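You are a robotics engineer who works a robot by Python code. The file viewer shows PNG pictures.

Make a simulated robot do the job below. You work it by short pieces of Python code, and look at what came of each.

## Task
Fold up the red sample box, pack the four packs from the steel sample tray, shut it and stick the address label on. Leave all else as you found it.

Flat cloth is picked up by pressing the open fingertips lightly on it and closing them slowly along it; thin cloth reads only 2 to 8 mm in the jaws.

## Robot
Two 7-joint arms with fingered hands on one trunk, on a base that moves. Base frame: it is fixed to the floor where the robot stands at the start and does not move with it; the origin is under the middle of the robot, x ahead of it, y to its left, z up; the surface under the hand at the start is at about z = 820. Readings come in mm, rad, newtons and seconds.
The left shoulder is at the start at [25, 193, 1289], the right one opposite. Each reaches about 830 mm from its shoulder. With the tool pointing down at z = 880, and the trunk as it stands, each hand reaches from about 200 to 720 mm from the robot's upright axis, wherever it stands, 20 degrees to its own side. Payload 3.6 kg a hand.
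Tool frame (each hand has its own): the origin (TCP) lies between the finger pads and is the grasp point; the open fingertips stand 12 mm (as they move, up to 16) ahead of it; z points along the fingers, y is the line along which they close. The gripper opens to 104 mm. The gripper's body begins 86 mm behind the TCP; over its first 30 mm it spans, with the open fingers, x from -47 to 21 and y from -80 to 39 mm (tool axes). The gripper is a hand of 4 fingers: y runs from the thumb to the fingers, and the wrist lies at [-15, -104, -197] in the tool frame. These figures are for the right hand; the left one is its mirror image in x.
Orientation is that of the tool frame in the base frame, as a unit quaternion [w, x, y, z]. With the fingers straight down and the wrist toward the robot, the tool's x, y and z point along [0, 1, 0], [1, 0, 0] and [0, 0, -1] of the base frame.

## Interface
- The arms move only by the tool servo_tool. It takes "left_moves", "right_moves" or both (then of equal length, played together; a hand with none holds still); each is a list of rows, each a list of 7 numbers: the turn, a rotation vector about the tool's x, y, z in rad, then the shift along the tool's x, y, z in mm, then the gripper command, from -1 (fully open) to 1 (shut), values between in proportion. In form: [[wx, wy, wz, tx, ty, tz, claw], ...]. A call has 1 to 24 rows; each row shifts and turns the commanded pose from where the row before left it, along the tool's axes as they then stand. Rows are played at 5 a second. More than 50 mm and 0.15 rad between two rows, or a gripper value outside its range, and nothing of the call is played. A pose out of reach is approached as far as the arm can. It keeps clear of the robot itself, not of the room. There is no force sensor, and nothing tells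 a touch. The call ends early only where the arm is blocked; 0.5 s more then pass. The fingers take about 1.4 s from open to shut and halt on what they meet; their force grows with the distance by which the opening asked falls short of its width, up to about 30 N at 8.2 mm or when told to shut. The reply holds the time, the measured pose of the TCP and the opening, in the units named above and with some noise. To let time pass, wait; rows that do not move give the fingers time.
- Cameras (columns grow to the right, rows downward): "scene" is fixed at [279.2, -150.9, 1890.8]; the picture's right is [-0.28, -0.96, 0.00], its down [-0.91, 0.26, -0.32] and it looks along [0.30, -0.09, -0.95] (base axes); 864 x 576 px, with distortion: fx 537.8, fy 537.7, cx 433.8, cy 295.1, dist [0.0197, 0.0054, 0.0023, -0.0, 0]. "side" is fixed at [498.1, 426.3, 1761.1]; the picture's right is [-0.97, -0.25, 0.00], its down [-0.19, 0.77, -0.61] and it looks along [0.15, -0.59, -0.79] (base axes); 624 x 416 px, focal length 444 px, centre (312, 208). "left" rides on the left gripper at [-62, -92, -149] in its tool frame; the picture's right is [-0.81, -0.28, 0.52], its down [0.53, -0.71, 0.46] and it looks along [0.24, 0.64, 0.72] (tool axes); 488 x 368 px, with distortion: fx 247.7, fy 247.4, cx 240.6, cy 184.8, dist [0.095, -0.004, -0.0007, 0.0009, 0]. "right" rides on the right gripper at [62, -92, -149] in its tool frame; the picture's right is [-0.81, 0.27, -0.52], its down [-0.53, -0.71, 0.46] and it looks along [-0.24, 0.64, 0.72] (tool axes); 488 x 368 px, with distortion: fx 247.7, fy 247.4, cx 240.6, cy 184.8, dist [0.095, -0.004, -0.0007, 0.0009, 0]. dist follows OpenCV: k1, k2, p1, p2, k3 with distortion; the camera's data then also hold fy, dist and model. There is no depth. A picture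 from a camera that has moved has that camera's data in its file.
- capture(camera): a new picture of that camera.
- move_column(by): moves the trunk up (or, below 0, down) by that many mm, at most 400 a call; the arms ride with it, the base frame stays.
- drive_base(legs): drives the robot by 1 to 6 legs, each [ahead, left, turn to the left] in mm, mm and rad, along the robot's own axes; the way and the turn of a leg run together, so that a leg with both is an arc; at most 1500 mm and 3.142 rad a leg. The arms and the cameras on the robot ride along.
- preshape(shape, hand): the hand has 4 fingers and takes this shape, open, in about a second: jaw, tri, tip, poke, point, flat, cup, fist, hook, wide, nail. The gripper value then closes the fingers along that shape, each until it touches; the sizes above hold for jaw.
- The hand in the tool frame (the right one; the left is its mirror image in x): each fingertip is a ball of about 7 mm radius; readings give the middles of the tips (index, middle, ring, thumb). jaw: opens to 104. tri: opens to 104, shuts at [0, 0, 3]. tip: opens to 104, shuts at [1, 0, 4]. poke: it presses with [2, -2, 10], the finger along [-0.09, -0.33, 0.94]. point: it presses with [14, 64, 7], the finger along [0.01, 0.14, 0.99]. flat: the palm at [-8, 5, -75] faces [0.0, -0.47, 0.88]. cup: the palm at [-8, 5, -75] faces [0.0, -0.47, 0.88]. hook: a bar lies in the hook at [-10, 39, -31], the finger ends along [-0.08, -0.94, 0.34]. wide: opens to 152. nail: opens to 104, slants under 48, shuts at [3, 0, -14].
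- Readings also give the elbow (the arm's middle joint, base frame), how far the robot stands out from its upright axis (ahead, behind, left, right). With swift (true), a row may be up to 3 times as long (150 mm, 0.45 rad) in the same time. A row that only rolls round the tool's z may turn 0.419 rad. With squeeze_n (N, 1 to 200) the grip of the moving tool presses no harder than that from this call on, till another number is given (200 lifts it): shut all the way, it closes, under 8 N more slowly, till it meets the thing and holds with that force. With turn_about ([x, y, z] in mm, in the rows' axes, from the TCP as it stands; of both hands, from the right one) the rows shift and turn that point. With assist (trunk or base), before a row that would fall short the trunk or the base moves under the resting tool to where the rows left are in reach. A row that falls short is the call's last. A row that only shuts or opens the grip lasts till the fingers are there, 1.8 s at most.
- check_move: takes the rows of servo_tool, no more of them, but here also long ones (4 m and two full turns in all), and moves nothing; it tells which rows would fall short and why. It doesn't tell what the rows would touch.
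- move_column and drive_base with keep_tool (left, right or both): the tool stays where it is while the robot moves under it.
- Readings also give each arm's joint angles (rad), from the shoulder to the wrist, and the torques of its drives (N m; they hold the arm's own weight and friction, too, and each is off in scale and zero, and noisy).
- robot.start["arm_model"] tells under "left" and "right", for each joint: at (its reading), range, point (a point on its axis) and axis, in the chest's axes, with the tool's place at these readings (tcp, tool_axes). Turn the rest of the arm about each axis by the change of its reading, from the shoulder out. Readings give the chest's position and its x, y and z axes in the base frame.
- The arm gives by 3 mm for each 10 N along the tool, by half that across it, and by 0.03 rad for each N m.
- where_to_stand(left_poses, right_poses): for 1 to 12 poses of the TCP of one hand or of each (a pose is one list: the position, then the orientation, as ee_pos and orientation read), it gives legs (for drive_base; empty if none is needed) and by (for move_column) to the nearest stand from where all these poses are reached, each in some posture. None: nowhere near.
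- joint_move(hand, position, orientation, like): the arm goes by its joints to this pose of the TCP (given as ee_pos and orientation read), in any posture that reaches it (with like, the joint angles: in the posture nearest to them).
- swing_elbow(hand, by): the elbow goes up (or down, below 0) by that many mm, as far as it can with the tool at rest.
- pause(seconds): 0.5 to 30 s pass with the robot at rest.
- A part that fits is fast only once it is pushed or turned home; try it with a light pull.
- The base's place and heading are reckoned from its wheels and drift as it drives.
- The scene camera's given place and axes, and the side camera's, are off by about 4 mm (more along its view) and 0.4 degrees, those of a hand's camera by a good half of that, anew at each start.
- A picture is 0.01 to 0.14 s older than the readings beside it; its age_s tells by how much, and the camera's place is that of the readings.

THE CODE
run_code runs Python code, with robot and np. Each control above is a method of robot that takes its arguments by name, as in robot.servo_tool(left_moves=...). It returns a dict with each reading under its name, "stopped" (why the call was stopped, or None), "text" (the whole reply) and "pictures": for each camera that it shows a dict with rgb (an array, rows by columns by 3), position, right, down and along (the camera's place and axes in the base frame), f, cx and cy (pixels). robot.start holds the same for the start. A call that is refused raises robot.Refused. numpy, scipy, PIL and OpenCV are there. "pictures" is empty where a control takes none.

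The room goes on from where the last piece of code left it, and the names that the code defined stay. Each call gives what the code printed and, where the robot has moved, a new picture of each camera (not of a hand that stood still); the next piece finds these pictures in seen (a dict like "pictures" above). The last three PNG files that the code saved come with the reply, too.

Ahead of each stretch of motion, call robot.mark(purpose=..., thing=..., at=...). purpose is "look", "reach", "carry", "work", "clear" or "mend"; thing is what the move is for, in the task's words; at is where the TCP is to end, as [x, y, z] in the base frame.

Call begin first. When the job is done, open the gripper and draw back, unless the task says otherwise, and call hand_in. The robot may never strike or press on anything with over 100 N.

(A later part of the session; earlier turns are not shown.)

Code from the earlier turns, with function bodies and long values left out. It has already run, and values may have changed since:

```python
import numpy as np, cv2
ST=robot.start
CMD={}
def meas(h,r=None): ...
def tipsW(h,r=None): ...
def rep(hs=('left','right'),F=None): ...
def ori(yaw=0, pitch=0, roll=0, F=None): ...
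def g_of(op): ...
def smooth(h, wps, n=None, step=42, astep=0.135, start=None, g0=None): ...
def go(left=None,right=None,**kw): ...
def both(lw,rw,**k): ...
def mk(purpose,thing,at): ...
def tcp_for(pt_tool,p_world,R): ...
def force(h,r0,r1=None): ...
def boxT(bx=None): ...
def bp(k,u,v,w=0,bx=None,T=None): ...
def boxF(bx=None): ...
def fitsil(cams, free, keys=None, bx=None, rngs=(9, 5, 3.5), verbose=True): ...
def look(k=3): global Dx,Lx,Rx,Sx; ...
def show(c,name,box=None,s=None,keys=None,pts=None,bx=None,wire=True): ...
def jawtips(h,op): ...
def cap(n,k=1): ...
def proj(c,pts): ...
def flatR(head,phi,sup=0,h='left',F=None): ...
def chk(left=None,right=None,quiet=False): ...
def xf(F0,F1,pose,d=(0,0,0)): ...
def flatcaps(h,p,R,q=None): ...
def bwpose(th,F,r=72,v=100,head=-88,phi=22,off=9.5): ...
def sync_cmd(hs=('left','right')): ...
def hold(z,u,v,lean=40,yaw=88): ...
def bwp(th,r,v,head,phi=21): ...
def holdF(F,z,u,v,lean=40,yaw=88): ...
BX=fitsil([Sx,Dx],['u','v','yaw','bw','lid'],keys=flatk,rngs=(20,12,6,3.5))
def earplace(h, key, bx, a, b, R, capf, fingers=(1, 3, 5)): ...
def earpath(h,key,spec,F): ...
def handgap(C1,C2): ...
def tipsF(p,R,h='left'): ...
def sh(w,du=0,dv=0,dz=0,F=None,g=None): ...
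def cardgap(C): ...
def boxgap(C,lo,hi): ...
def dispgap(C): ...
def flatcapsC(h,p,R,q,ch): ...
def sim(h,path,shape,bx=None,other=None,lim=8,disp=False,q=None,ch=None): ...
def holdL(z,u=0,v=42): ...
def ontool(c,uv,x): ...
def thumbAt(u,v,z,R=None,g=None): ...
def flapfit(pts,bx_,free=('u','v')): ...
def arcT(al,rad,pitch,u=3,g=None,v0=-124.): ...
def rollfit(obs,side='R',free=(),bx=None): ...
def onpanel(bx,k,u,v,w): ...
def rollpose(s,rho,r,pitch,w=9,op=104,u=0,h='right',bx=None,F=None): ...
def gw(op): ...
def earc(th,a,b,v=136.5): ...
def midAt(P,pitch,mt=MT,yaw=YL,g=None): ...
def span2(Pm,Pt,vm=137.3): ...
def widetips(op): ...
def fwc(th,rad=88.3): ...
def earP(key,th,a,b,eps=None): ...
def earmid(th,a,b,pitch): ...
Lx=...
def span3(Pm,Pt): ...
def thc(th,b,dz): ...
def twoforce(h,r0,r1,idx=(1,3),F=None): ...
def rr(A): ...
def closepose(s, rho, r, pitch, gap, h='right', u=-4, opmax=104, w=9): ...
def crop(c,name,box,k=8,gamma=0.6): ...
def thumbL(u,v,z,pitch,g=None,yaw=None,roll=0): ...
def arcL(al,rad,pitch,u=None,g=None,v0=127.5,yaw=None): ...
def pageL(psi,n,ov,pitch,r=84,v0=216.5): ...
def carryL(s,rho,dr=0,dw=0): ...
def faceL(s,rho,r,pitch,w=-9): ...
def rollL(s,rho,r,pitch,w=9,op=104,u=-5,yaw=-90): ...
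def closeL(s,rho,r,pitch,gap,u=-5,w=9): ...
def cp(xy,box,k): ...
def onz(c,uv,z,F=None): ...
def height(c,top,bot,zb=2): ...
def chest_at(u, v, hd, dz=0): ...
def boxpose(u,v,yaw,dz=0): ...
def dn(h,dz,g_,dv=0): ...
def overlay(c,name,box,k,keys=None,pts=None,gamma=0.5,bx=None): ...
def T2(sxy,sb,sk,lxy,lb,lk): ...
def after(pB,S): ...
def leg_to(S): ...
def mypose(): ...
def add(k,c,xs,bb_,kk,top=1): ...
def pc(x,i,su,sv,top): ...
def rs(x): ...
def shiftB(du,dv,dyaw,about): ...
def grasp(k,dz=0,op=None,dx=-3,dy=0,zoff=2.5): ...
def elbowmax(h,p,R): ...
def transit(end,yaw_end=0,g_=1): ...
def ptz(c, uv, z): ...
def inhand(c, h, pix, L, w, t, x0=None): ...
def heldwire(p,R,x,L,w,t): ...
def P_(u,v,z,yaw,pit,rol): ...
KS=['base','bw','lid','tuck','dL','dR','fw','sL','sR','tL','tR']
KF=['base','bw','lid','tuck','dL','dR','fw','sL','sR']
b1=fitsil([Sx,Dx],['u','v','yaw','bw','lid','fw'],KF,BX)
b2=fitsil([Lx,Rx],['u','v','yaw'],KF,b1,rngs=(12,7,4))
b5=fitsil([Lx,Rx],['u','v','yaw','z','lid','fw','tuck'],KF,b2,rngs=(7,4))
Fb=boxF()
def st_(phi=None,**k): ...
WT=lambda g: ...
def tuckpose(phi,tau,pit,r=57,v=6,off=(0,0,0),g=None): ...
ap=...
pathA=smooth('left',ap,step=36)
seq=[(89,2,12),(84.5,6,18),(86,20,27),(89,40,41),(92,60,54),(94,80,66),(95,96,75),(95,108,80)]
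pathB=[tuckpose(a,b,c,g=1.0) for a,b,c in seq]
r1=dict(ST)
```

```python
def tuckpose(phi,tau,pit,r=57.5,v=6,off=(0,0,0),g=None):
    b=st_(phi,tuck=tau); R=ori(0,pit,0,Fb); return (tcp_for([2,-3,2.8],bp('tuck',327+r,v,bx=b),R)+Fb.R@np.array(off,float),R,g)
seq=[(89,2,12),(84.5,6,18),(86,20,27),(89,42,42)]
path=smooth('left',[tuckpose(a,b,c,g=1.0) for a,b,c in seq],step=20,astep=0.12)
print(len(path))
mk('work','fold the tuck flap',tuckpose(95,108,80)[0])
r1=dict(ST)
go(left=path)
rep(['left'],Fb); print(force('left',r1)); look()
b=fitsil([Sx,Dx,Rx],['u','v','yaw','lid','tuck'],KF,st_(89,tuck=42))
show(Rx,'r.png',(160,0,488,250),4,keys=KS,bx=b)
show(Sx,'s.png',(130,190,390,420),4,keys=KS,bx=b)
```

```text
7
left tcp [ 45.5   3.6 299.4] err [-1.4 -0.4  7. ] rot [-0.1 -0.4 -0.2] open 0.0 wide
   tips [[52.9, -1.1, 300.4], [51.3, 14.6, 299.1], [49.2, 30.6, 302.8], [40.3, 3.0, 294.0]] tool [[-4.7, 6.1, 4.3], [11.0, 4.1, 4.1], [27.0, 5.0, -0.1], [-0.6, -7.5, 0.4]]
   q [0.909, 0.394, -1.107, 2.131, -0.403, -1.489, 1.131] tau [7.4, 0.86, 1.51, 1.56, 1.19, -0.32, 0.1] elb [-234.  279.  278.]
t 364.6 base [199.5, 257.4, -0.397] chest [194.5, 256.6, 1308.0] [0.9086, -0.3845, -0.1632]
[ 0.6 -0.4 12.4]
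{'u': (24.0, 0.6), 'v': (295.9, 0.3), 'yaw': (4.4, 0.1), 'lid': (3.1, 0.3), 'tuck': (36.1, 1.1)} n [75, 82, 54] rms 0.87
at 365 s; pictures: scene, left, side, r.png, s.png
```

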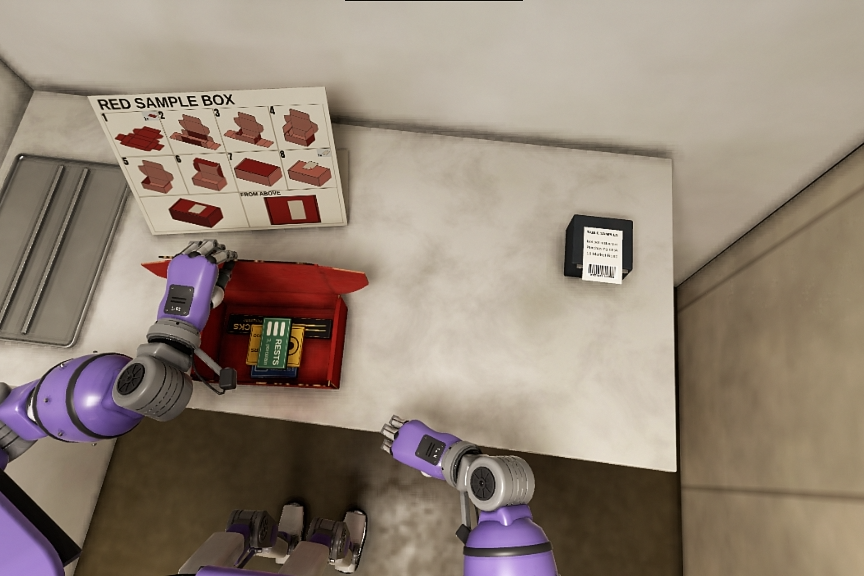

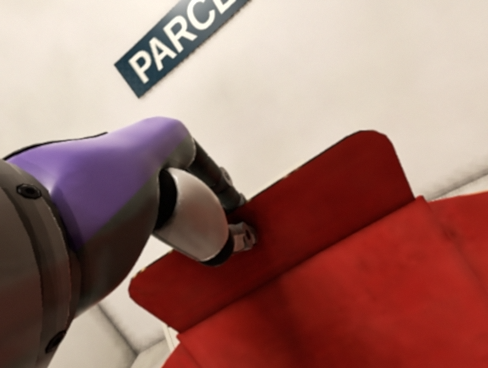

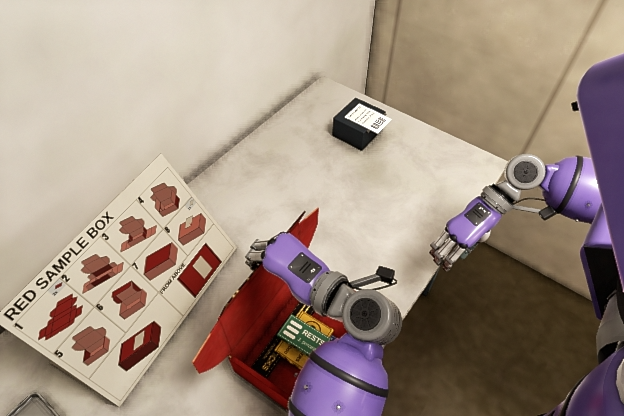

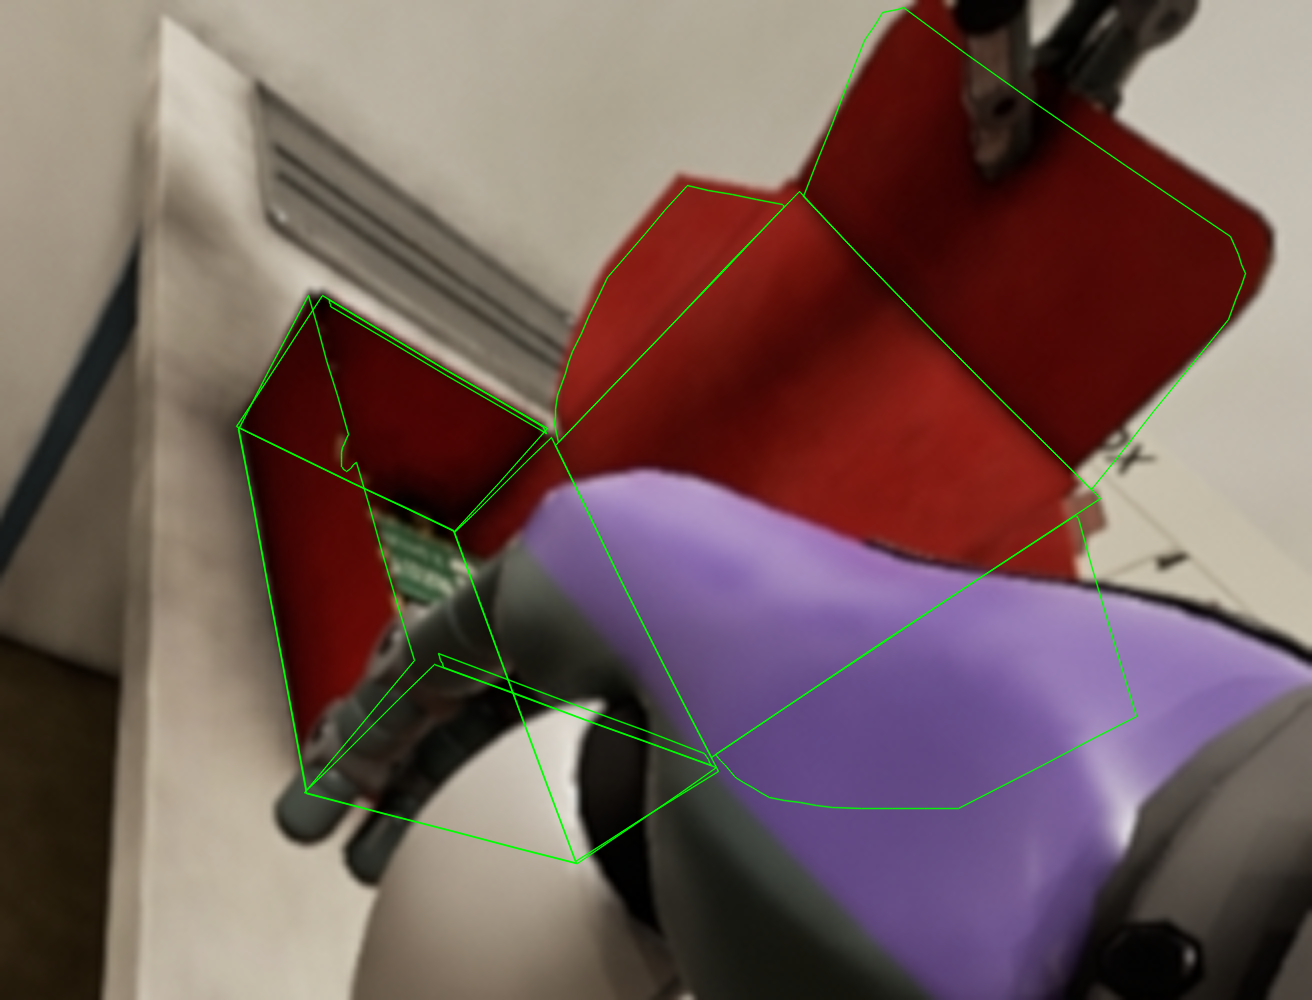

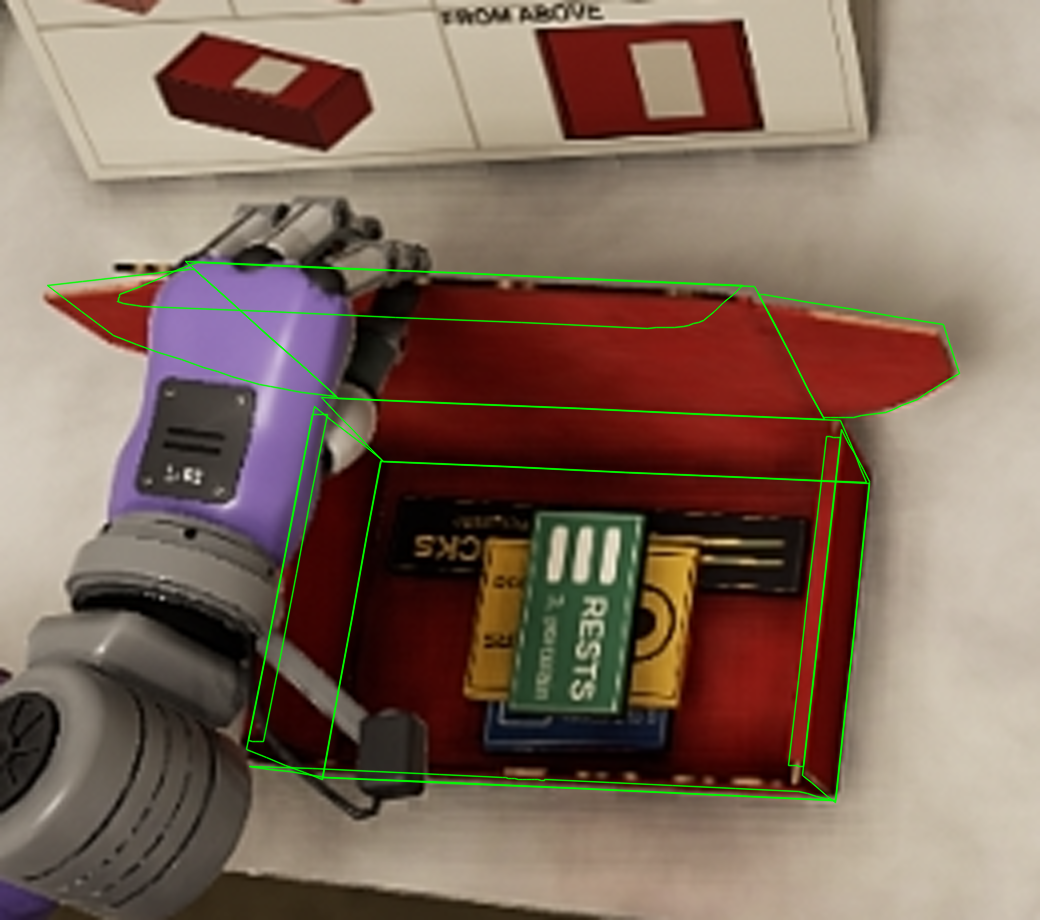

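```python
b=fitsil([Sx,Dx,Rx,Lx],['u','v','yaw','lid','tuck'],KF,dict(b,tuck=26,lid=5),rngs=(7,5,3.5))
b=fitsil([Sx,Dx,Rx,Lx],['u','v','yaw','lid','tuck','bw'],KF,b,rngs=(4,3))
show(Rx,'r.png',(160,0,488,250),4,keys=KS,bx=b)
show(Lx,'l.png',keys=KS,bx=b)
T=boxT(b); p,R=meas('left'); tp=tipsW('left')
print(((tp-T['tuck'][1])@T['tuck'][0]).round(1))
```

```text
{'u': (24.6, 0.4), 'v': (298.6, 0.3), 'yaw': (4.5, 0.1), 'lid': (6.0, 0.2), 'tuck': (19.2, 0.4)} n [69, 65, 121, 57] rms 0.85
{'u': (24.3, 0.6), 'v': (298.6, 0.3), 'yaw': (4.5, 0.1), 'lid': (6.9, 0.7), 'tuck': (18.8, 0.5), 'bw': (84.8, 0.6)} n [64, 61, 120, 56] rms 0.73
[[382.3  -0.9  -6.9]
 [381.2  14.9  -6.4]
 [384.9  31.   -7. ]
 [380.7   4.4   6.7]]
at 365 s; pictures: r.png, l.png
```

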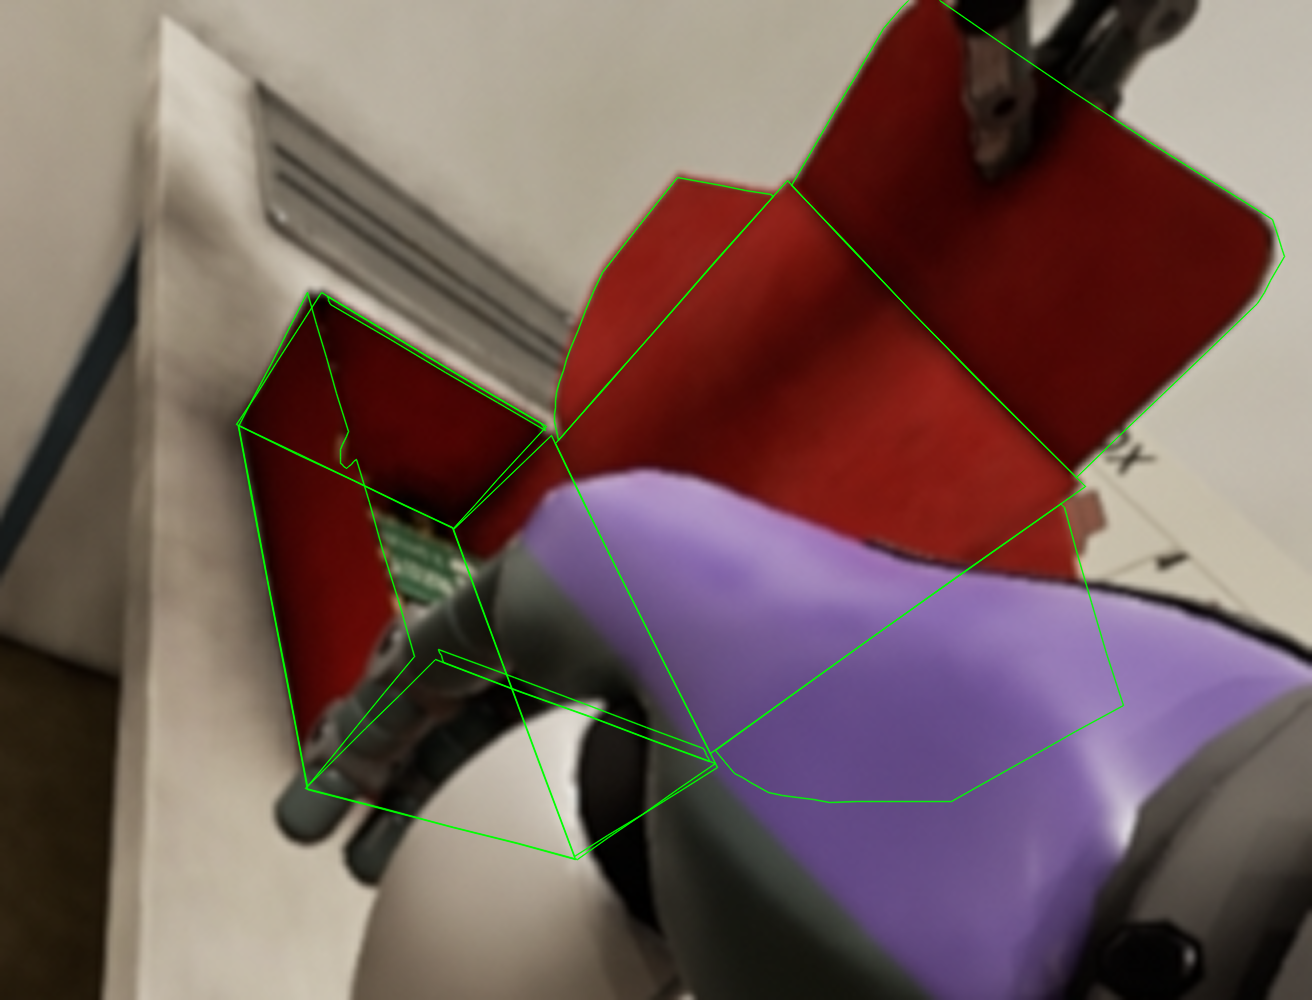

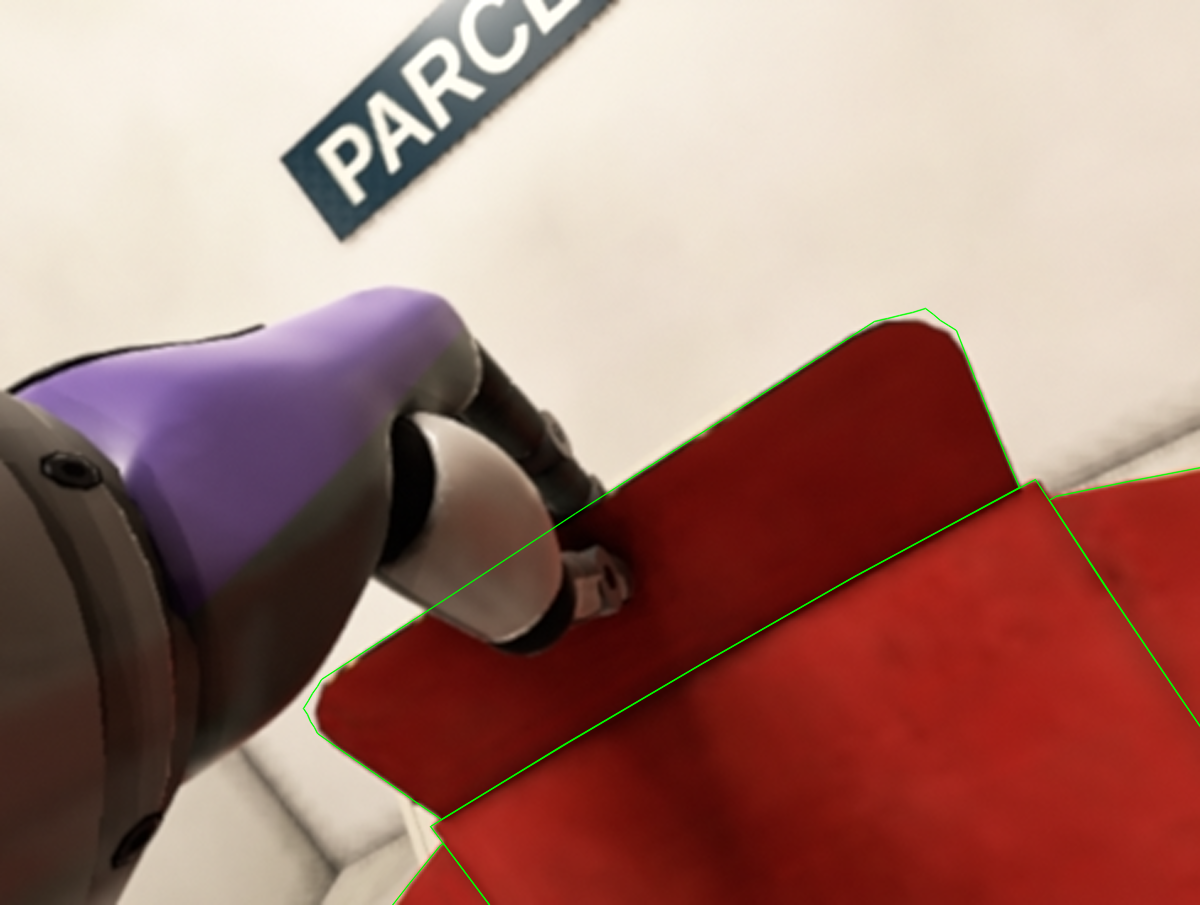

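```python
BX.update(u=24.4,v=298.6,yaw=4.5,bw=85.0); Fb=boxF()
def tuckpose(phi,tau,pit,r=54.5,v=6,off=(0,0,0),g=None):
    b=st_(phi,tuck=tau); R=ori(-4,pit,0,Fb); return (tcp_for([1,-1.5,2.3],bp('tuck',327+r,v,bx=b),R)+Fb.R@np.array(off,float),R,g)
print(Fb.l(CMD['left'][0]))
seq=[(87,50,47),(89,66,57),(91,82,67),(93,98,76),(93,111,81)]
wps=[tuckpose(a,b,c,g=1.0) for a,b,c in seq]
print([Fb.l(w[0]).round(0).tolist() for w in wps])
sim('left',wps,WT,bx=[st_(a,tuck=b) for a,b,c in seq],lim=10)
path=smooth('left',wps,step=14,astep=0.11); print(len(path))
r1=dict(ST)
go(left=path)
rep(['left'],Fb); print(force('left',r1)); look()
b=fitsil([Sx,Dx,Rx,Lx],['u','v','yaw','lid','tuck'],KF,st_(93,tuck=106))
show(Rx,'r.png',(160,0,488,250),4,keys=KS,bx=b)
show(Sx,'s.png',(130,190,390,420),4,keys=KS,bx=b)
```

```text
[ 66.089   4.779 292.359]
[[37.0, 5.0, 281.0], [35.0, 5.0, 270.0], [37.0, 5.0, 257.0], [42.0, 5.0, 243.0], [44.0, 5.0, 231.0]]
0 [[45.0, 15.0, 284.0], [34.0, 5.0, 274.0]] ik 0 q4 2.17 {'tuck/i2': -2, 'tuck/m2': -1, 'tuck/r2': 0, 'tuck/t1': 7, 'tuck/t2': -4}  
1 [[43.0, 15.0, 274.0], [34.0, 5.0, 262.0]] ik 0 q4 2.09 {'tuck/i2': -2, 'tuck/m2': -1, 'tuck/r2': 0, 'tuck/t1': 6, 'tuck/t2': -4}  
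2 [[44.0, 15.0, 262.0], [37.0, 5.0, 249.0]] ik 0 q4 1.96 {'tuck/i2': -2, 'tuck/m2': -2, 'tuck/r2': -1, 'tuck/t1': 4, 'tuck/t2': -4}  
3 [[48.0, 16.0, 249.0], [43.0, 5.0, 236.0]] ik 0 q4 1.78 {'tuck/i2': -2, 'tuck/m2': -2, 'tuck/r2': -1, 'tuck/t1': 2, 'tuck/t2': -4}  
4 [[50.0, 16.0, 237.0], [46.0, 5.0, 224.0]] ik 0 q4 1.66 {'tuck/i2': -3, 'tuck/m2': -3, 'tuck/r2': -2, 'tuck/t1': -1, 'tuck/t2': -4}  
9
left tcp [ 43.5   5.  235.7] err [-0.2 -0.1  4.7] rot [-0.4 -0.6 -0.2] open 0.0 wide
   tips [[46.9, -7.0, 237.6], [47.7, 15.9, 238.9], [46.2, 31.0, 239.1], [45.2, 4.0, 224.8]] tool [[-11.7, 2.4, 3.9], [11.1, 3.7, 2.8], [26.1, 3.6, 0.2], [-0.8, -10.5, 3.3]]
   q [0.728, 0.391, -1.436, 1.669, -1.494, -1.424, 1.857] tau [7.31, -1.49, 1.84, 4.47, 0.65, 0.76, 0.14] elb [-235.  306.  233.]
t 366.9 base [199.5, 257.5, -0.397] chest [194.9, 256.6, 1308.0] [0.9085, -0.3844, -0.1637]
[ 0.1  5.2 -1.5]
{'u': (24.4, 0.3), 'v': (297.5, 0.3), 'yaw': (4.6, 0.1), 'lid': (-0.4, 0.1), 'tuck': (106.0, 0.2)} n [152, 219, 138, 50] rms 0.65
at 367 s; pictures: scene, left, side, r.png, s.png
```

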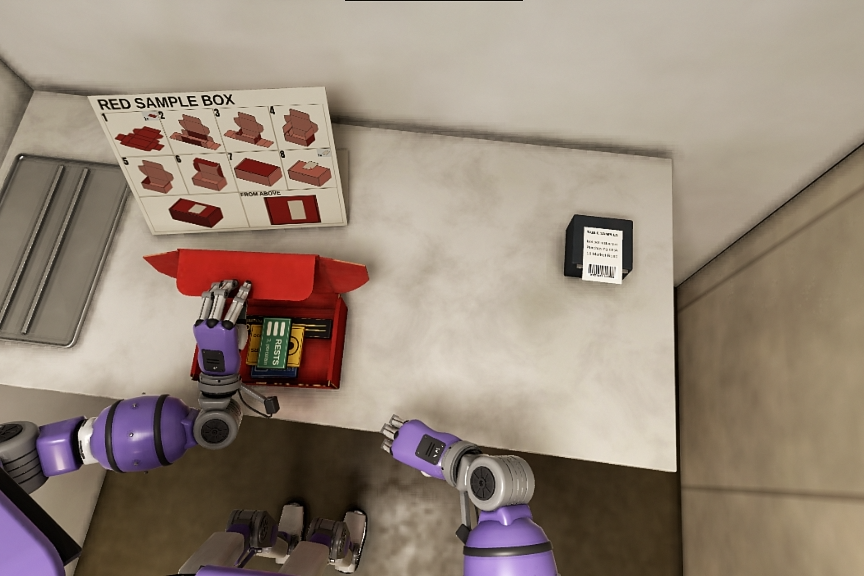

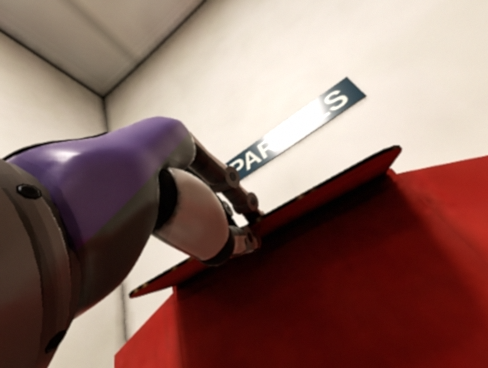

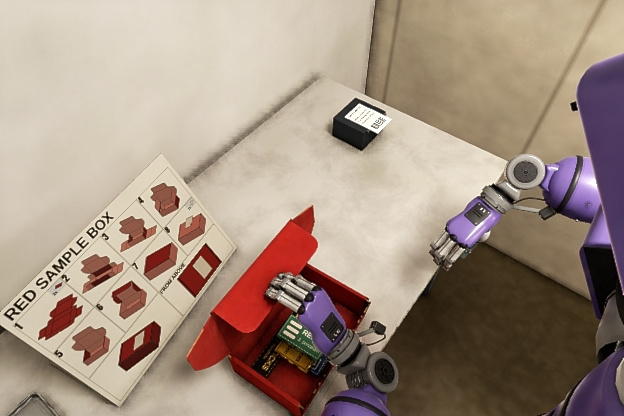

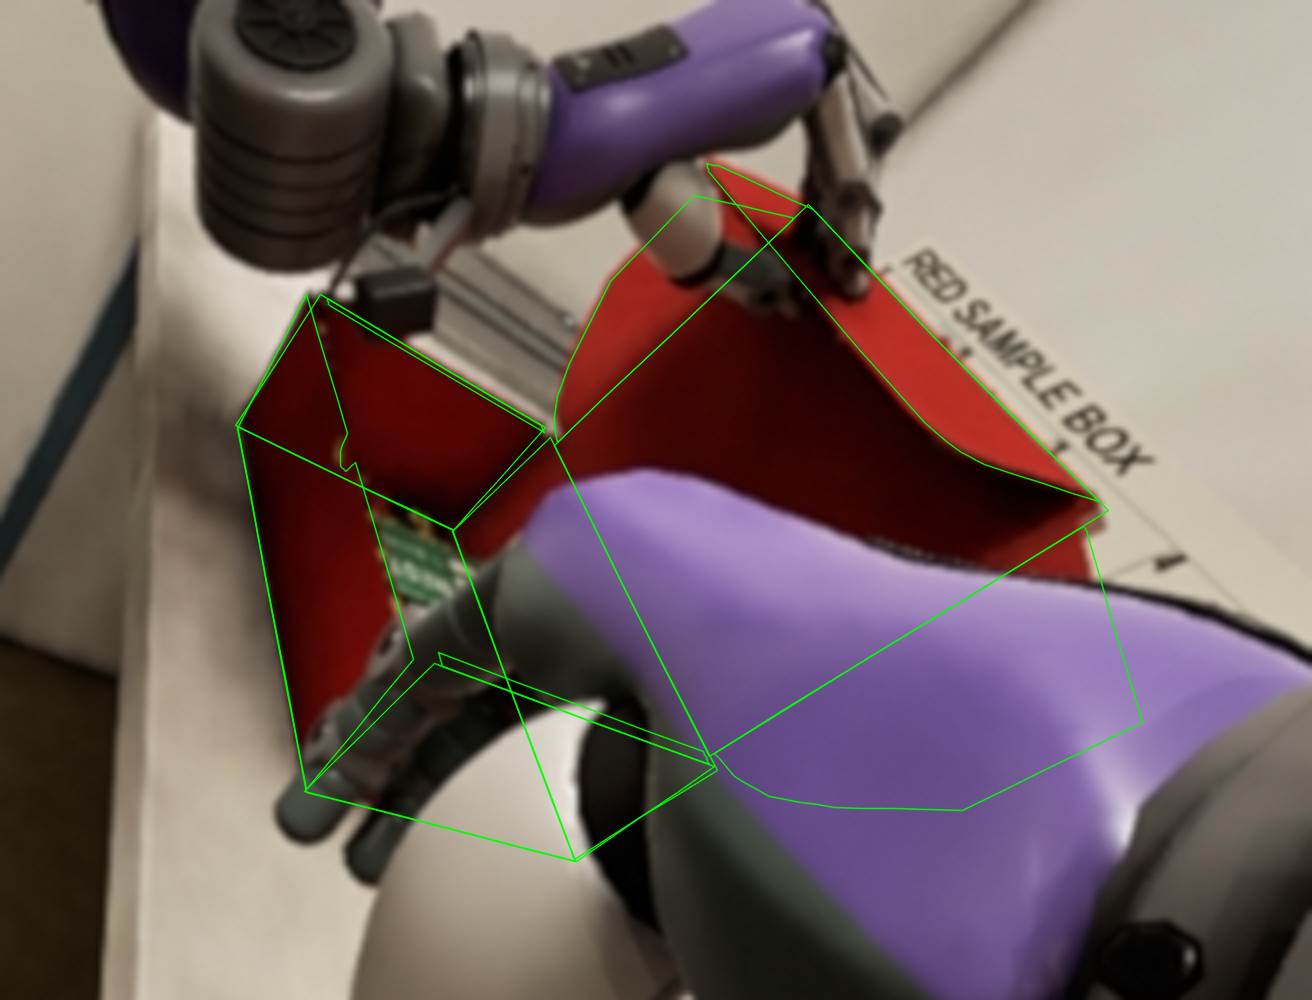

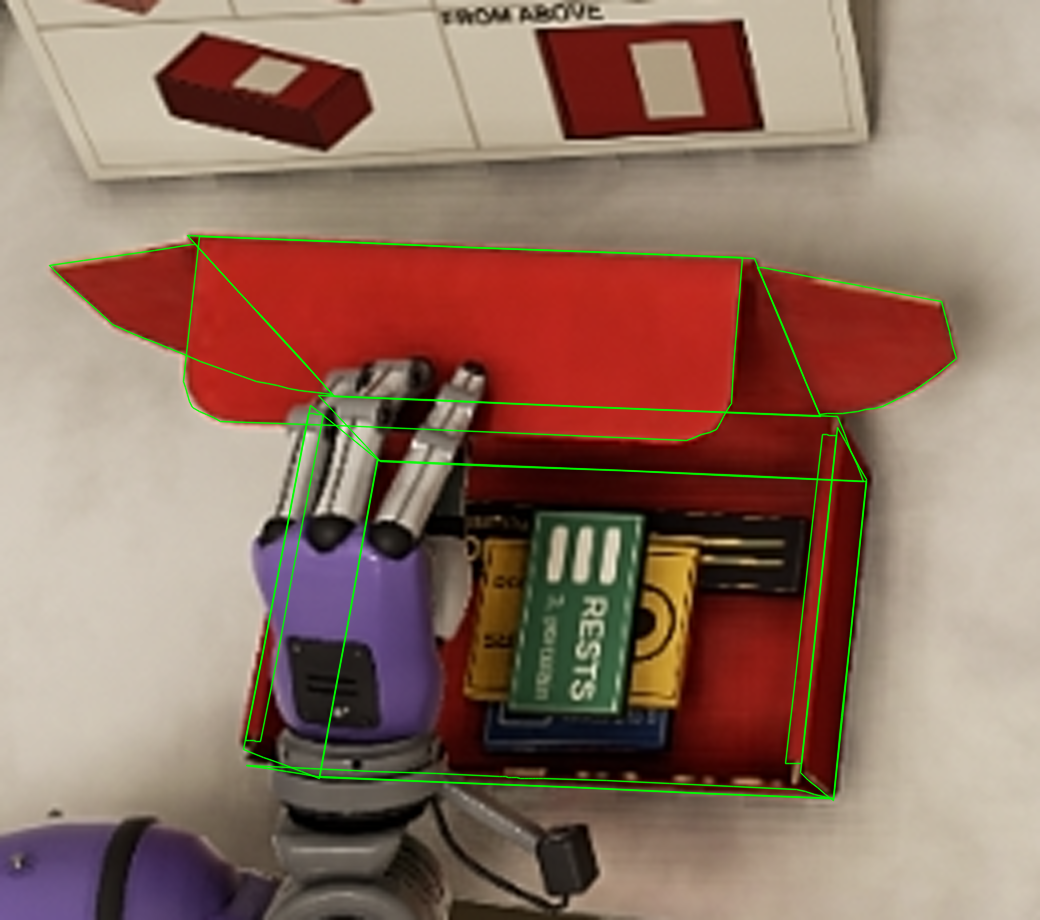

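```python
BX.update(u=24.4,v=298.2,yaw=4.55,bw=85.0,lid=-0.4,tuck=56); Fb=boxF()
def flappose(h,th,r,s=85,phi=94,gap=0,op=104,yaw=15,rol=45,off=(0,0,0),pit=0):
    sg=1 if h=='left' else -1; k='dL' if h=='left' else 'dR'
    b=st_(phi,**{k:th}); R=ori(sg*yaw,pit,-sg*rol,Fb)
    tip=(widetips(op) if ST[h+'_shape']=='wide' else jawtips(h,op))[0]
    g=gw(op) if ST[h+'_shape']=='wide' else g_of(op)
    return (tcp_for(tip,bp(k,165.5+s,sg*(118+r),-8.5-gap,bx=b),R)+Fb.R@(np.array(off,float)*[1,sg,1]),R,g)
def holdpose(h,uc=-5,op=100,dz=0,off=(0,0,0)):
    sg=1 if h=='left' else -1
    tt=widetips(op) if ST[h+'_shape']=='wide' else jawtips(h,op); g=gw(op) if ST[h+'_shape']=='wide' else g_of(op)
    a=np.degrees(np.arctan2(abs(tt[0,0]),tt[0,1]-tt[3,1])); pit=np.degrees(np.arctan2(tt[0,2]-tt[3,2],tt[0,1]-tt[3,1]))
    R=ori(sg*a,pit,0,Fb)
    return (tcp_for((tt[0]+tt[3])/2,Fb.w([uc,sg*124,96+dz]),R)+Fb.R@(np.array(off,float)*[1,sg,1]),R,g)
lw=[(Fb.w([33,5,258]),ori(-4,66,0,Fb),gw(45)),(Fb.w([20,8,287]),ori(-4,52,0,Fb),gw(62)),(Fb.w([-15,75,282]),ori(0,38,-12,Fb),gw(80)),(Fb.w([-5,180,248]),ori(8,16,-32,Fb),gw(104)),flappose('left',0,62,phi=95.4,gap=5,off=(-6,42,42)),flappose('left',0,62,phi=95.4,gap=5)]
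rw=[(Fb.w([-130,-230,140]),ori(42,6,0,Fb),g_of(70)),(Fb.w([-50,-150,135]),ori(10,2,0,Fb),g_of(100)),holdpose('right',dz=7)]
pp=both(lw,rw,step=38)
CR=sim('right',pp['right'],'jaw',lim=12)
bxs=[st_(tuck=t) for t in ([90,70,58]+[56]*30)]
CL=sim('left',pp['left'],WT,bx=bxs,other=CR,lim=12)
chk(**pp)
seq=[(0,62),(15,60),(30,57),(45,55),(60,54),(80,54),(101,54)]
CRh=[CR[-1]]
sim('left',[flappose('left',a,b) for a,b in seq],WT,bx=[st_(94,dL=a) for a,b in seq],other=CRh,lim=10);
```

```text
0 [[-167.0, -251.0, 135.0], [-203.0, -298.0, 127.0]] ik 0 q4 2.06 {}  
1 [[-149.0, -242.0, 137.0], [-192.0, -291.0, 129.0]] ik 0 q4 2.1 {}  
2 [[-132.0, -232.0, 139.0], [-183.0, -282.0, 131.0]] ik 0 q4 2.14 {}  
3 [[-114.0, -222.0, 140.0], [-173.0, -272.0, 132.0]] ik 0 q4 2.17 {}  
4 [[-97.0, -213.0, 140.0], [-164.0, -262.0, 133.0]] ik 0 q4 2.2 {}  
5 [[-80.0, -203.0, 140.0], [-156.0, -250.0, 133.0]] ik 0 q4 2.22 {}  
6 [[-65.0, -193.0, 140.0], [-148.0, -236.0, 133.0]] ik 0 q4 2.24 {}  
7 [[-50.0, -183.0, 139.0], [-141.0, -220.0, 133.0]] ik 0 q4 2.26 {}  
8 [[-36.0, -173.0, 138.0], [-133.0, -204.0, 133.0]] ik 0 q4 2.27 {}  
9 [[-21.0, -163.0, 136.0], [-125.0, -187.0, 132.0]] ik 0 q4 2.26 {}  
10 [[-5.0, -156.0, 135.0], [-116.0, -172.0, 132.0]] ik 0 q4 2.24 {}  
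11 [[11.0, -150.0, 132.0], [-104.0, -157.0, 131.0]] ik 0 q4 2.2 {}  
12 [[27.0, -146.0, 123.0], [-88.0, -143.0, 123.0]] ik 0 q4 2.14 {}  
13 [[44.0, -142.0, 109.0], [-71.0, -130.0, 109.0]] ik 0 q4 2.04 {}  
14 [[52.0, -141.0, 102.0], [-63.0, -124.0, 103.0]] ik 0 q4 2.0 {'efR/t2': 10, 'ebR/i2': 10, 'sR/i2': 6, 'sR/m2': 10, 'sR/t2': 6, 'tR/i2': 6, 'tR/m2': 10, 'tR/t2': 6, 'iR/i2': 6, 'iR/t2': 6}  
0 [[49.0, 15.0, 251.0], [40.0, 5.0, 225.0]] ik 0 q4 1.76 {'tuck/i2': -9, 'tuck/m2': -9, 'tuck/r2': -8} (155, 'cam', 'i1') 
1 [[49.0, 15.0, 275.0], [29.0, 5.0, 228.0]] ik 0 q4 1.92 {'tuck/i2': -8, 'tuck/m2': -7, 'tuck/r2': -7} (146, 'cam', 'i1') 
2 [[49.0, 15.0, 296.0], [16.0, 6.0, 240.0]] ik 0 q4 2.07 {'tuck/i2': -5, 'tuck/m2': -3, 'tuck/r2': -3} (151, 'cam', 'i1') 
3 [[47.0, 16.0, 314.0], [2.0, 8.0, 255.0]] ik 0 q4 2.19 {'tuck/i2': 10, 'tuck/m2': 10, 'tuck/r2': 12} (163, 'cam', 'p') 
4 [[42.0, 32.0, 313.0], [-15.0, 20.0, 255.0]] ik 0 q4 2.28 {'tuck/i2': 11, 'tuck/m2': 10, 'tuck/r2': 11} (178, 'cam', 'p') 
5 [[30.0, 67.0, 309.0], [-38.0, 50.0, 253.0]] ik 0 q4 2.41 {'tuck/m2': 12} (214, 'cam', 'p') 
6 [[23.0, 101.0, 303.0], [-55.0, 77.0, 251.0]] ik 5 q4 2.48 {} (225, 'cam', 'cam') 
7 [[25.0, 135.0, 292.0], [-63.0, 105.0, 248.0]] ik 19 q4 2.48 {} (242, 'cam', 'cam') 
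8 [[32.0, 168.0, 278.0], [-66.0, 133.0, 242.0]] ik 17 q4 2.48 {} (261, 'cam', 'cam') 
9 [[44.0, 196.0, 261.0], [-62.0, 156.0, 235.0]] ik 0 q4 2.48 {} (275, 'cam', 'cam') 
10 [[62.0, 212.0, 242.0], [-49.0, 172.0, 228.0]] ik 0 q4 2.37 {} (285, 'upper', 'upper') 
11 [[90.0, 228.0, 219.0], [-22.0, 189.0, 218.0]] ik 0 q4 2.18 {} (285, 'upper', 'upper') 
12 [[103.0, 232.0, 194.0], [-10.0, 195.0, 203.0]] ik 0 q4 2.04 {} (285, 'upper', 'upper') 
13 [[108.0, 208.0, 169.0], [-5.0, 172.0, 178.0]] ik 0 q4 2.0 {'dL/i2': 3, 'dL/m2': 10} (245, 't2', 'cam') 
14 [[108.0, 191.0, 156.0], [-4.0, 154.0, 165.0]] ik 0 q4 1.99 {'dL/i1': 4, 'dL/i2': -2, 'dL/m2': 2, 'dL/r2': 8} (223, 't2', 'cam') 
left hand would fall short: row 8, 9 (row 8: joint 4 at its end (1 is at the shoulder); short by 30.0 mm and 0.122 rad; another posture of the arm reaches the last pose; with assist the robot looks for a place from which the rows are in reach)
0 [[101.0, 191.0, 157.0], [-11.0, 154.0, 165.0]] ik 0 q4 2.01 {'dL/i1': 4, 'dL/i2': -6, 'dL/m2': -3, 'dL/r2': 6} (220, 't2', 'cam') 
1 [[86.0, 189.0, 158.0], [-27.0, 152.0, 167.0]] ik 0 q4 2.07 {'dL/i1': 4, 'dL/i2': -3, 'dL/m2': 0, 'dL/r2': 8} (212, 't2', 'cam') 
2 [[72.0, 182.0, 159.0], [-41.0, 146.0, 168.0]] ik 0 q4 2.12 {'dL/i1': 6, 'dL/i2': -1, 'dL/m2': 3, 'dL/r2': 10} (202, 't2', 'cam') 
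3 [[60.0, 174.0, 159.0], [-52.0, 137.0, 168.0]] ik 0 q4 2.17 {'dL/i2': -1, 'dL/m2': 5} (191, 't2', 'cam') 
4 [[50.0, 163.0, 160.0], [-62.0, 126.0, 169.0]] ik 0 q4 2.21 {'dL/i2': -1, 'dL/m2': 7} (180, 't2', 'cam') 
5 [[41.0, 146.0, 161.0], [-71.0, 110.0, 170.0]] ik 0 q4 2.24 {'dL/i2': -1, 'dL/m2': 9} (163, 't2', 'cam') 
6 [[38.0, 127.0, 161.0], [-74.0, 90.0, 170.0]] ik 0 q4 2.25 {'dL/i2': -1, 'dL/m2': 10} (146, 't2', 'cam')
at 367 s; pictures: scene, side
```

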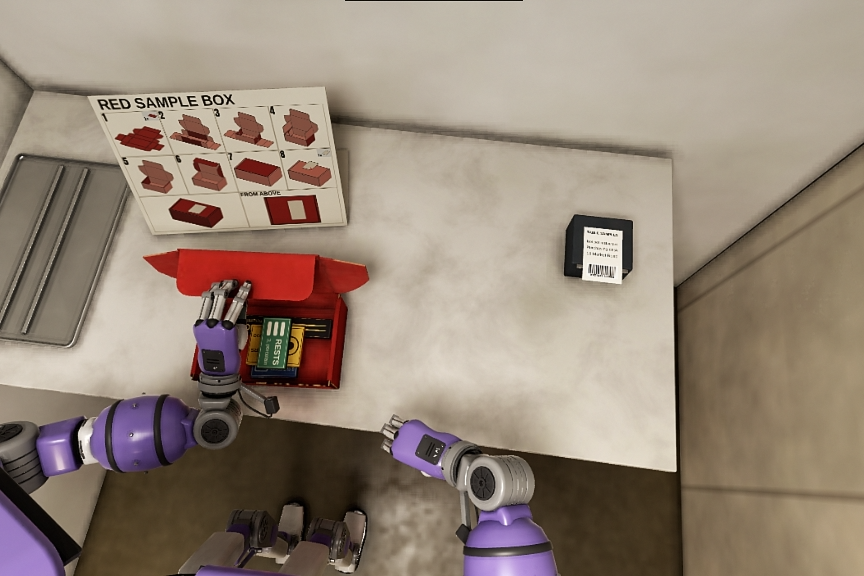

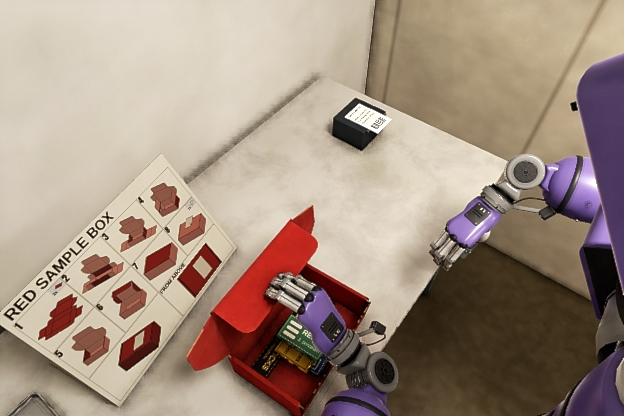

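```python
YF=6
lw=[(Fb.w([33,5,258]),ori(-4,66,0,Fb),gw(45)),(Fb.w([24,14,290]),ori(-4,54,0,Fb),gw(62)),(Fb.w([26,95,292]),ori(-3,50,-3,Fb),gw(66)),(Fb.w([38,175,272]),ori(0,32,-20,Fb),gw(90)),flappose('left',0,62,phi=95.4,gap=6,off=(0,42,46),yaw=YF,pit=6,rol=42),flappose('left',0,62,phi=95.4,gap=6,yaw=YF)]
pp=both(lw,rw,step=38)
CR=sim('right',pp['right'],'jaw',lim=5)
CL=sim('left',pp['left'],WT,bx=bxs,other=CR,lim=12)
ok=chk(**pp)
sim('left',[flappose('left',a,b,yaw=YF) for a,b in seq],WT,bx=[st_(94,dL=a) for a,b in seq],other=CRh,lim=10);
```

```text
0 [[-168.0, -252.0, 135.0], [-203.0, -298.0, 127.0]] ik 0 q4 2.06 {}  
1 [[-151.0, -243.0, 137.0], [-194.0, -291.0, 129.0]] ik 0 q4 2.1 {}  
2 [[-135.0, -234.0, 139.0], [-184.0, -283.0, 131.0]] ik 0 q4 2.13 {}  
3 [[-118.0, -225.0, 140.0], [-175.0, -275.0, 132.0]] ik 0 q4 2.16 {}  
4 [[-102.0, -216.0, 140.0], [-167.0, -265.0, 133.0]] ik 0 q4 2.19 {}  
5 [[-86.0, -207.0, 140.0], [-159.0, -255.0, 133.0]] ik 0 q4 2.22 {}  
6 [[-71.0, -198.0, 140.0], [-151.0, -242.0, 133.0]] ik 0 q4 2.24 {}  
7 [[-57.0, -188.0, 139.0], [-144.0, -228.0, 133.0]] ik 0 q4 2.25 {}  
8 [[-44.0, -178.0, 138.0], [-138.0, -213.0, 133.0]] ik 0 q4 2.26 {}  
9 [[-31.0, -169.0, 137.0], [-131.0, -198.0, 133.0]] ik 0 q4 2.27 {}  
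10 [[-17.0, -161.0, 136.0], [-123.0, -183.0, 132.0]] ik 0 q4 2.26 {}  
11 [[-2.0, -154.0, 134.0], [-114.0, -168.0, 132.0]] ik 0 q4 2.23 {}  
12 [[14.0, -149.0, 132.0], [-102.0, -155.0, 130.0]] ik 0 q4 2.19 {}  
13 [[29.0, -146.0, 122.0], [-87.0, -142.0, 122.0]] ik 0 q4 2.13 {}  
14 [[44.0, -142.0, 108.0], [-70.0, -129.0, 109.0]] ik 0 q4 2.04 {}  
15 [[52.0, -141.0, 102.0], [-63.0, -124.0, 103.0]] ik 0 q4 2.0 {}  
0 [[48.0, 15.0, 250.0], [40.0, 5.0, 224.0]] ik 0 q4 1.76 {'tuck/i2': -8, 'tuck/m2': -9, 'tuck/r2': -9} (155, 'cam', 'i1') 
1 [[48.0, 15.0, 273.0], [29.0, 5.0, 227.0]] ik 0 q4 1.92 {'tuck/i2': -9, 'tuck/m2': -9, 'tuck/r2': -8} (146, 'cam', 'i1') 
2 [[49.0, 16.0, 298.0], [17.0, 7.0, 241.0]] ik 0 q4 2.07 {'tuck/i2': -3, 'tuck/m2': -2, 'tuck/r2': -1} (153, 'cam', 'i1') 
3 [[50.0, 23.0, 318.0], [4.0, 15.0, 258.0]] ik 0 q4 2.2 {} (171, 'cam', 'p') 
4 [[51.0, 52.0, 319.0], [1.0, 43.0, 259.0]] ik 0 q4 2.28 {} (193, 'cam', 'p') 
5 [[54.0, 96.0, 320.0], [2.0, 86.0, 260.0]] ik 0 q4 2.35 {} (227, 'cam', 'p') 
6 [[61.0, 129.0, 317.0], [0.0, 114.0, 258.0]] ik 0 q4 2.4 {} (255, 'cam', 'p') 
7 [[70.0, 158.0, 309.0], [-2.0, 138.0, 254.0]] ik 0 q4 2.42 {} (277, 'cam', 'cam') 
8 [[79.0, 183.0, 298.0], [-4.0, 157.0, 248.0]] ik 0 q4 2.41 {} (285, 'cam', 'cam') 
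9 [[87.0, 200.0, 285.0], [-5.0, 170.0, 242.0]] ik 0 q4 2.37 {} (285, 'upper', 'upper') 
10 [[95.0, 214.0, 268.0], [-4.0, 183.0, 235.0]] ik 0 q4 2.3 {} (285, 'upper', 'upper') 
11 [[103.0, 225.0, 248.0], [-3.0, 195.0, 225.0]] ik 0 q4 2.21 {} (285, 'upper', 'upper') 
12 [[108.0, 232.0, 225.0], [-3.0, 203.0, 214.0]] ik 0 q4 2.1 {} (285, 'upper', 'upper') 
13 [[111.0, 233.0, 200.0], [-4.0, 206.0, 200.0]] ik 0 q4 2.0 {} (285, 'upper', 'upper') 
14 [[111.0, 208.0, 170.0], [-5.0, 186.0, 177.0]] ik 0 q4 1.92 {'dL/i2': 5, 'dL/m2': 11} (258, 't2', 'cam') 
15 [[111.0, 191.0, 156.0], [-6.0, 172.0, 165.0]] ik 0 q4 1.89 {'dL/i1': 6, 'dL/i2': 2, 'dL/m2': 5, 'dL/r2': 12} (237, 't2', 'cam') 
every row is in reach
0 [[103.0, 191.0, 157.0], [-14.0, 172.0, 165.0]] ik 0 q4 1.92 {'dL/i1': 5, 'dL/i2': -4, 'dL/m2': -1, 'dL/r2': 8} (234, 't2', 'cam') 
1 [[87.0, 189.0, 158.0], [-29.0, 170.0, 167.0]] ik 0 q4 1.98 {'dL/i1': 6, 'dL/i2': -1, 'dL/m2': 2, 'dL/r2': 10} (227, 't2', 'cam') 
2 [[73.0, 182.0, 159.0], [-43.0, 164.0, 168.0]] ik 0 q4 2.04 {'dL/i1': 9, 'dL/i2': -1, 'dL/m2': 5} (217, 't2', 'cam') 
3 [[62.0, 174.0, 159.0], [-55.0, 155.0, 168.0]] ik 0 q4 2.09 {'dL/i2': -1, 'dL/m2': 7} (207, 't2', 'cam') 
4 [[52.0, 163.0, 160.0], [-65.0, 145.0, 169.0]] ik 0 q4 2.13 {'dL/i2': -1, 'dL/m2': 9} (195, 't2', 'cam') 
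5 [[43.0, 147.0, 161.0], [-74.0, 128.0, 170.0]] ik 0 q4 2.17 {'dL/i2': -1, 'dL/m2': 10} (179, 't2', 'cam') 
6 [[40.0, 127.0, 161.0], [-77.0, 108.0, 170.0]] ik 0 q4 2.19 {'dL/i2': -1, 'dL/m2': 10} (161, 't2', 'cam')
at 367 s; pictures: scene, side
```

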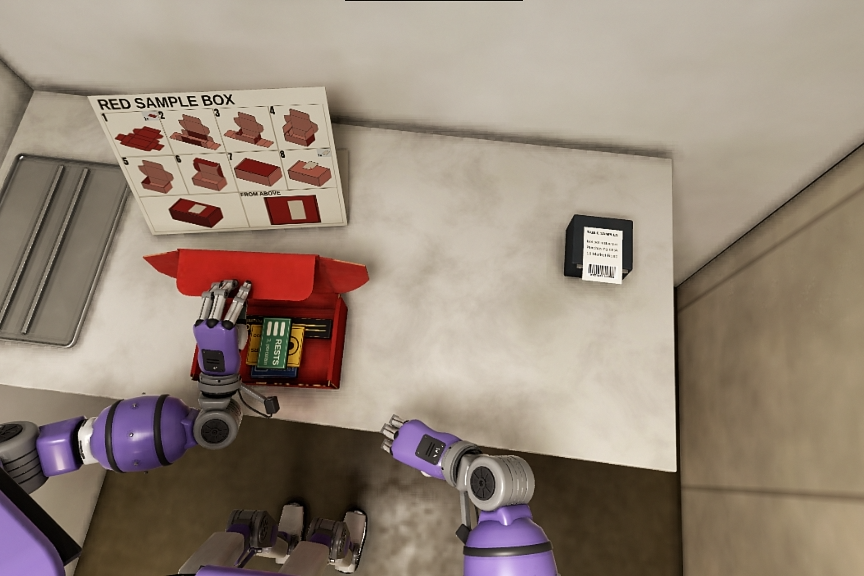

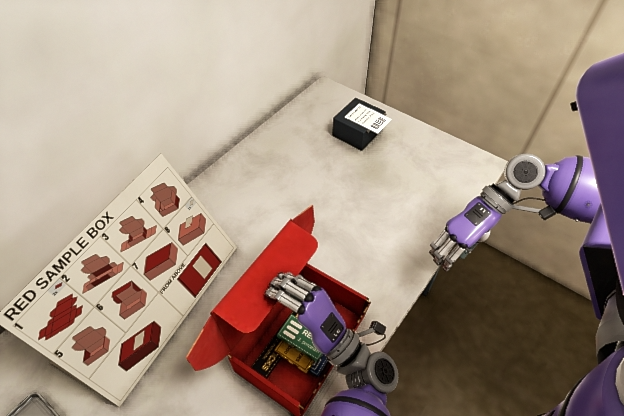

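```python
pp=both(lw[:-1],rw,step=38)
pl=[(a,b,min(c,gw(45))) for a,b,c in pp['left']]
mk('reach','left dust flap, and right wall to hold the box',pl[-1][0])
go(left=pl,right=pp['right'])
rep(['left','right'],Fb); look()
b=fitsil([Sx,Dx,Rx,Lx],['u','v','yaw','lid','tuck'],KF,st_(95,tuck=56))
show(Rx,'r.png',keys=KS,bx=b)
show(Lx,'l.png',keys=KS,bx=b)
show(Sx,'s.png',(130,190,390,420),4,keys=KS,bx=b)
```

```text
left tcp [ 53.2 216.9 207.5] err [-0.1 -0.9 -0.2] rot [-0.  -0.1  0. ] open 104.4 wide
   tips [[110.7, 219.8, 213.7], [111.0, 231.8, 202.1], [110.2, 248.2, 193.9], [-4.1, 205.5, 202.3]] tool [[-6.4, 57.4, 3.6], [10.2, 58.9, 4.4], [27.8, 60.3, -0.3], [-0.6, -58.7, 1.2]]
   q [0.719, 1.267, -0.906, 2.009, 0.726, -0.456, 1.478] tau [9.75, 7.59, 7.61, 3.41, -0.19, 0.78, 0.0] elb [-306.  511.  395.]
right tcp [  -5.8 -126.3  105.9] err [-1.2  0.7  0.4] rot [-0.  -0.2  0.1] open 101.1 jaw
   tips [[51.8, -123.3, 103.6], [50.2, -140.2, 102.8], [50.6, -156.6, 106.2], [-63.4, -123.3, 103.7]] tool [[5.9, 57.4, 3.0], [-11.1, 56.6, 3.8], [-27.4, 57.9, 0.4], [0.1, -57.7, 1.5]]
   q [0.386, 0.36, -0.442, 2.007, 0.126, -1.452, 0.515] tau [10.16, 2.57, 2.85, 6.26, -0.12, 0.64, 0.01] elb [-354. -263.  203.]
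t 370.8 base [199.5, 257.4, -0.397] chest [194.7, 255.4, 1306.9] [0.9088, -0.3846, -0.1618]
{'u': (25.6, 0.3), 'v': (297.4, 0.2), 'yaw': (4.4, 0.1), 'lid': (0.8, 0.1), 'tuck': (53.1, 0.5)} n [175, 195, 39, 46] rms 0.65
at 371 s; pictures: scene, right, left, side, r.png, l.png, s.png
```

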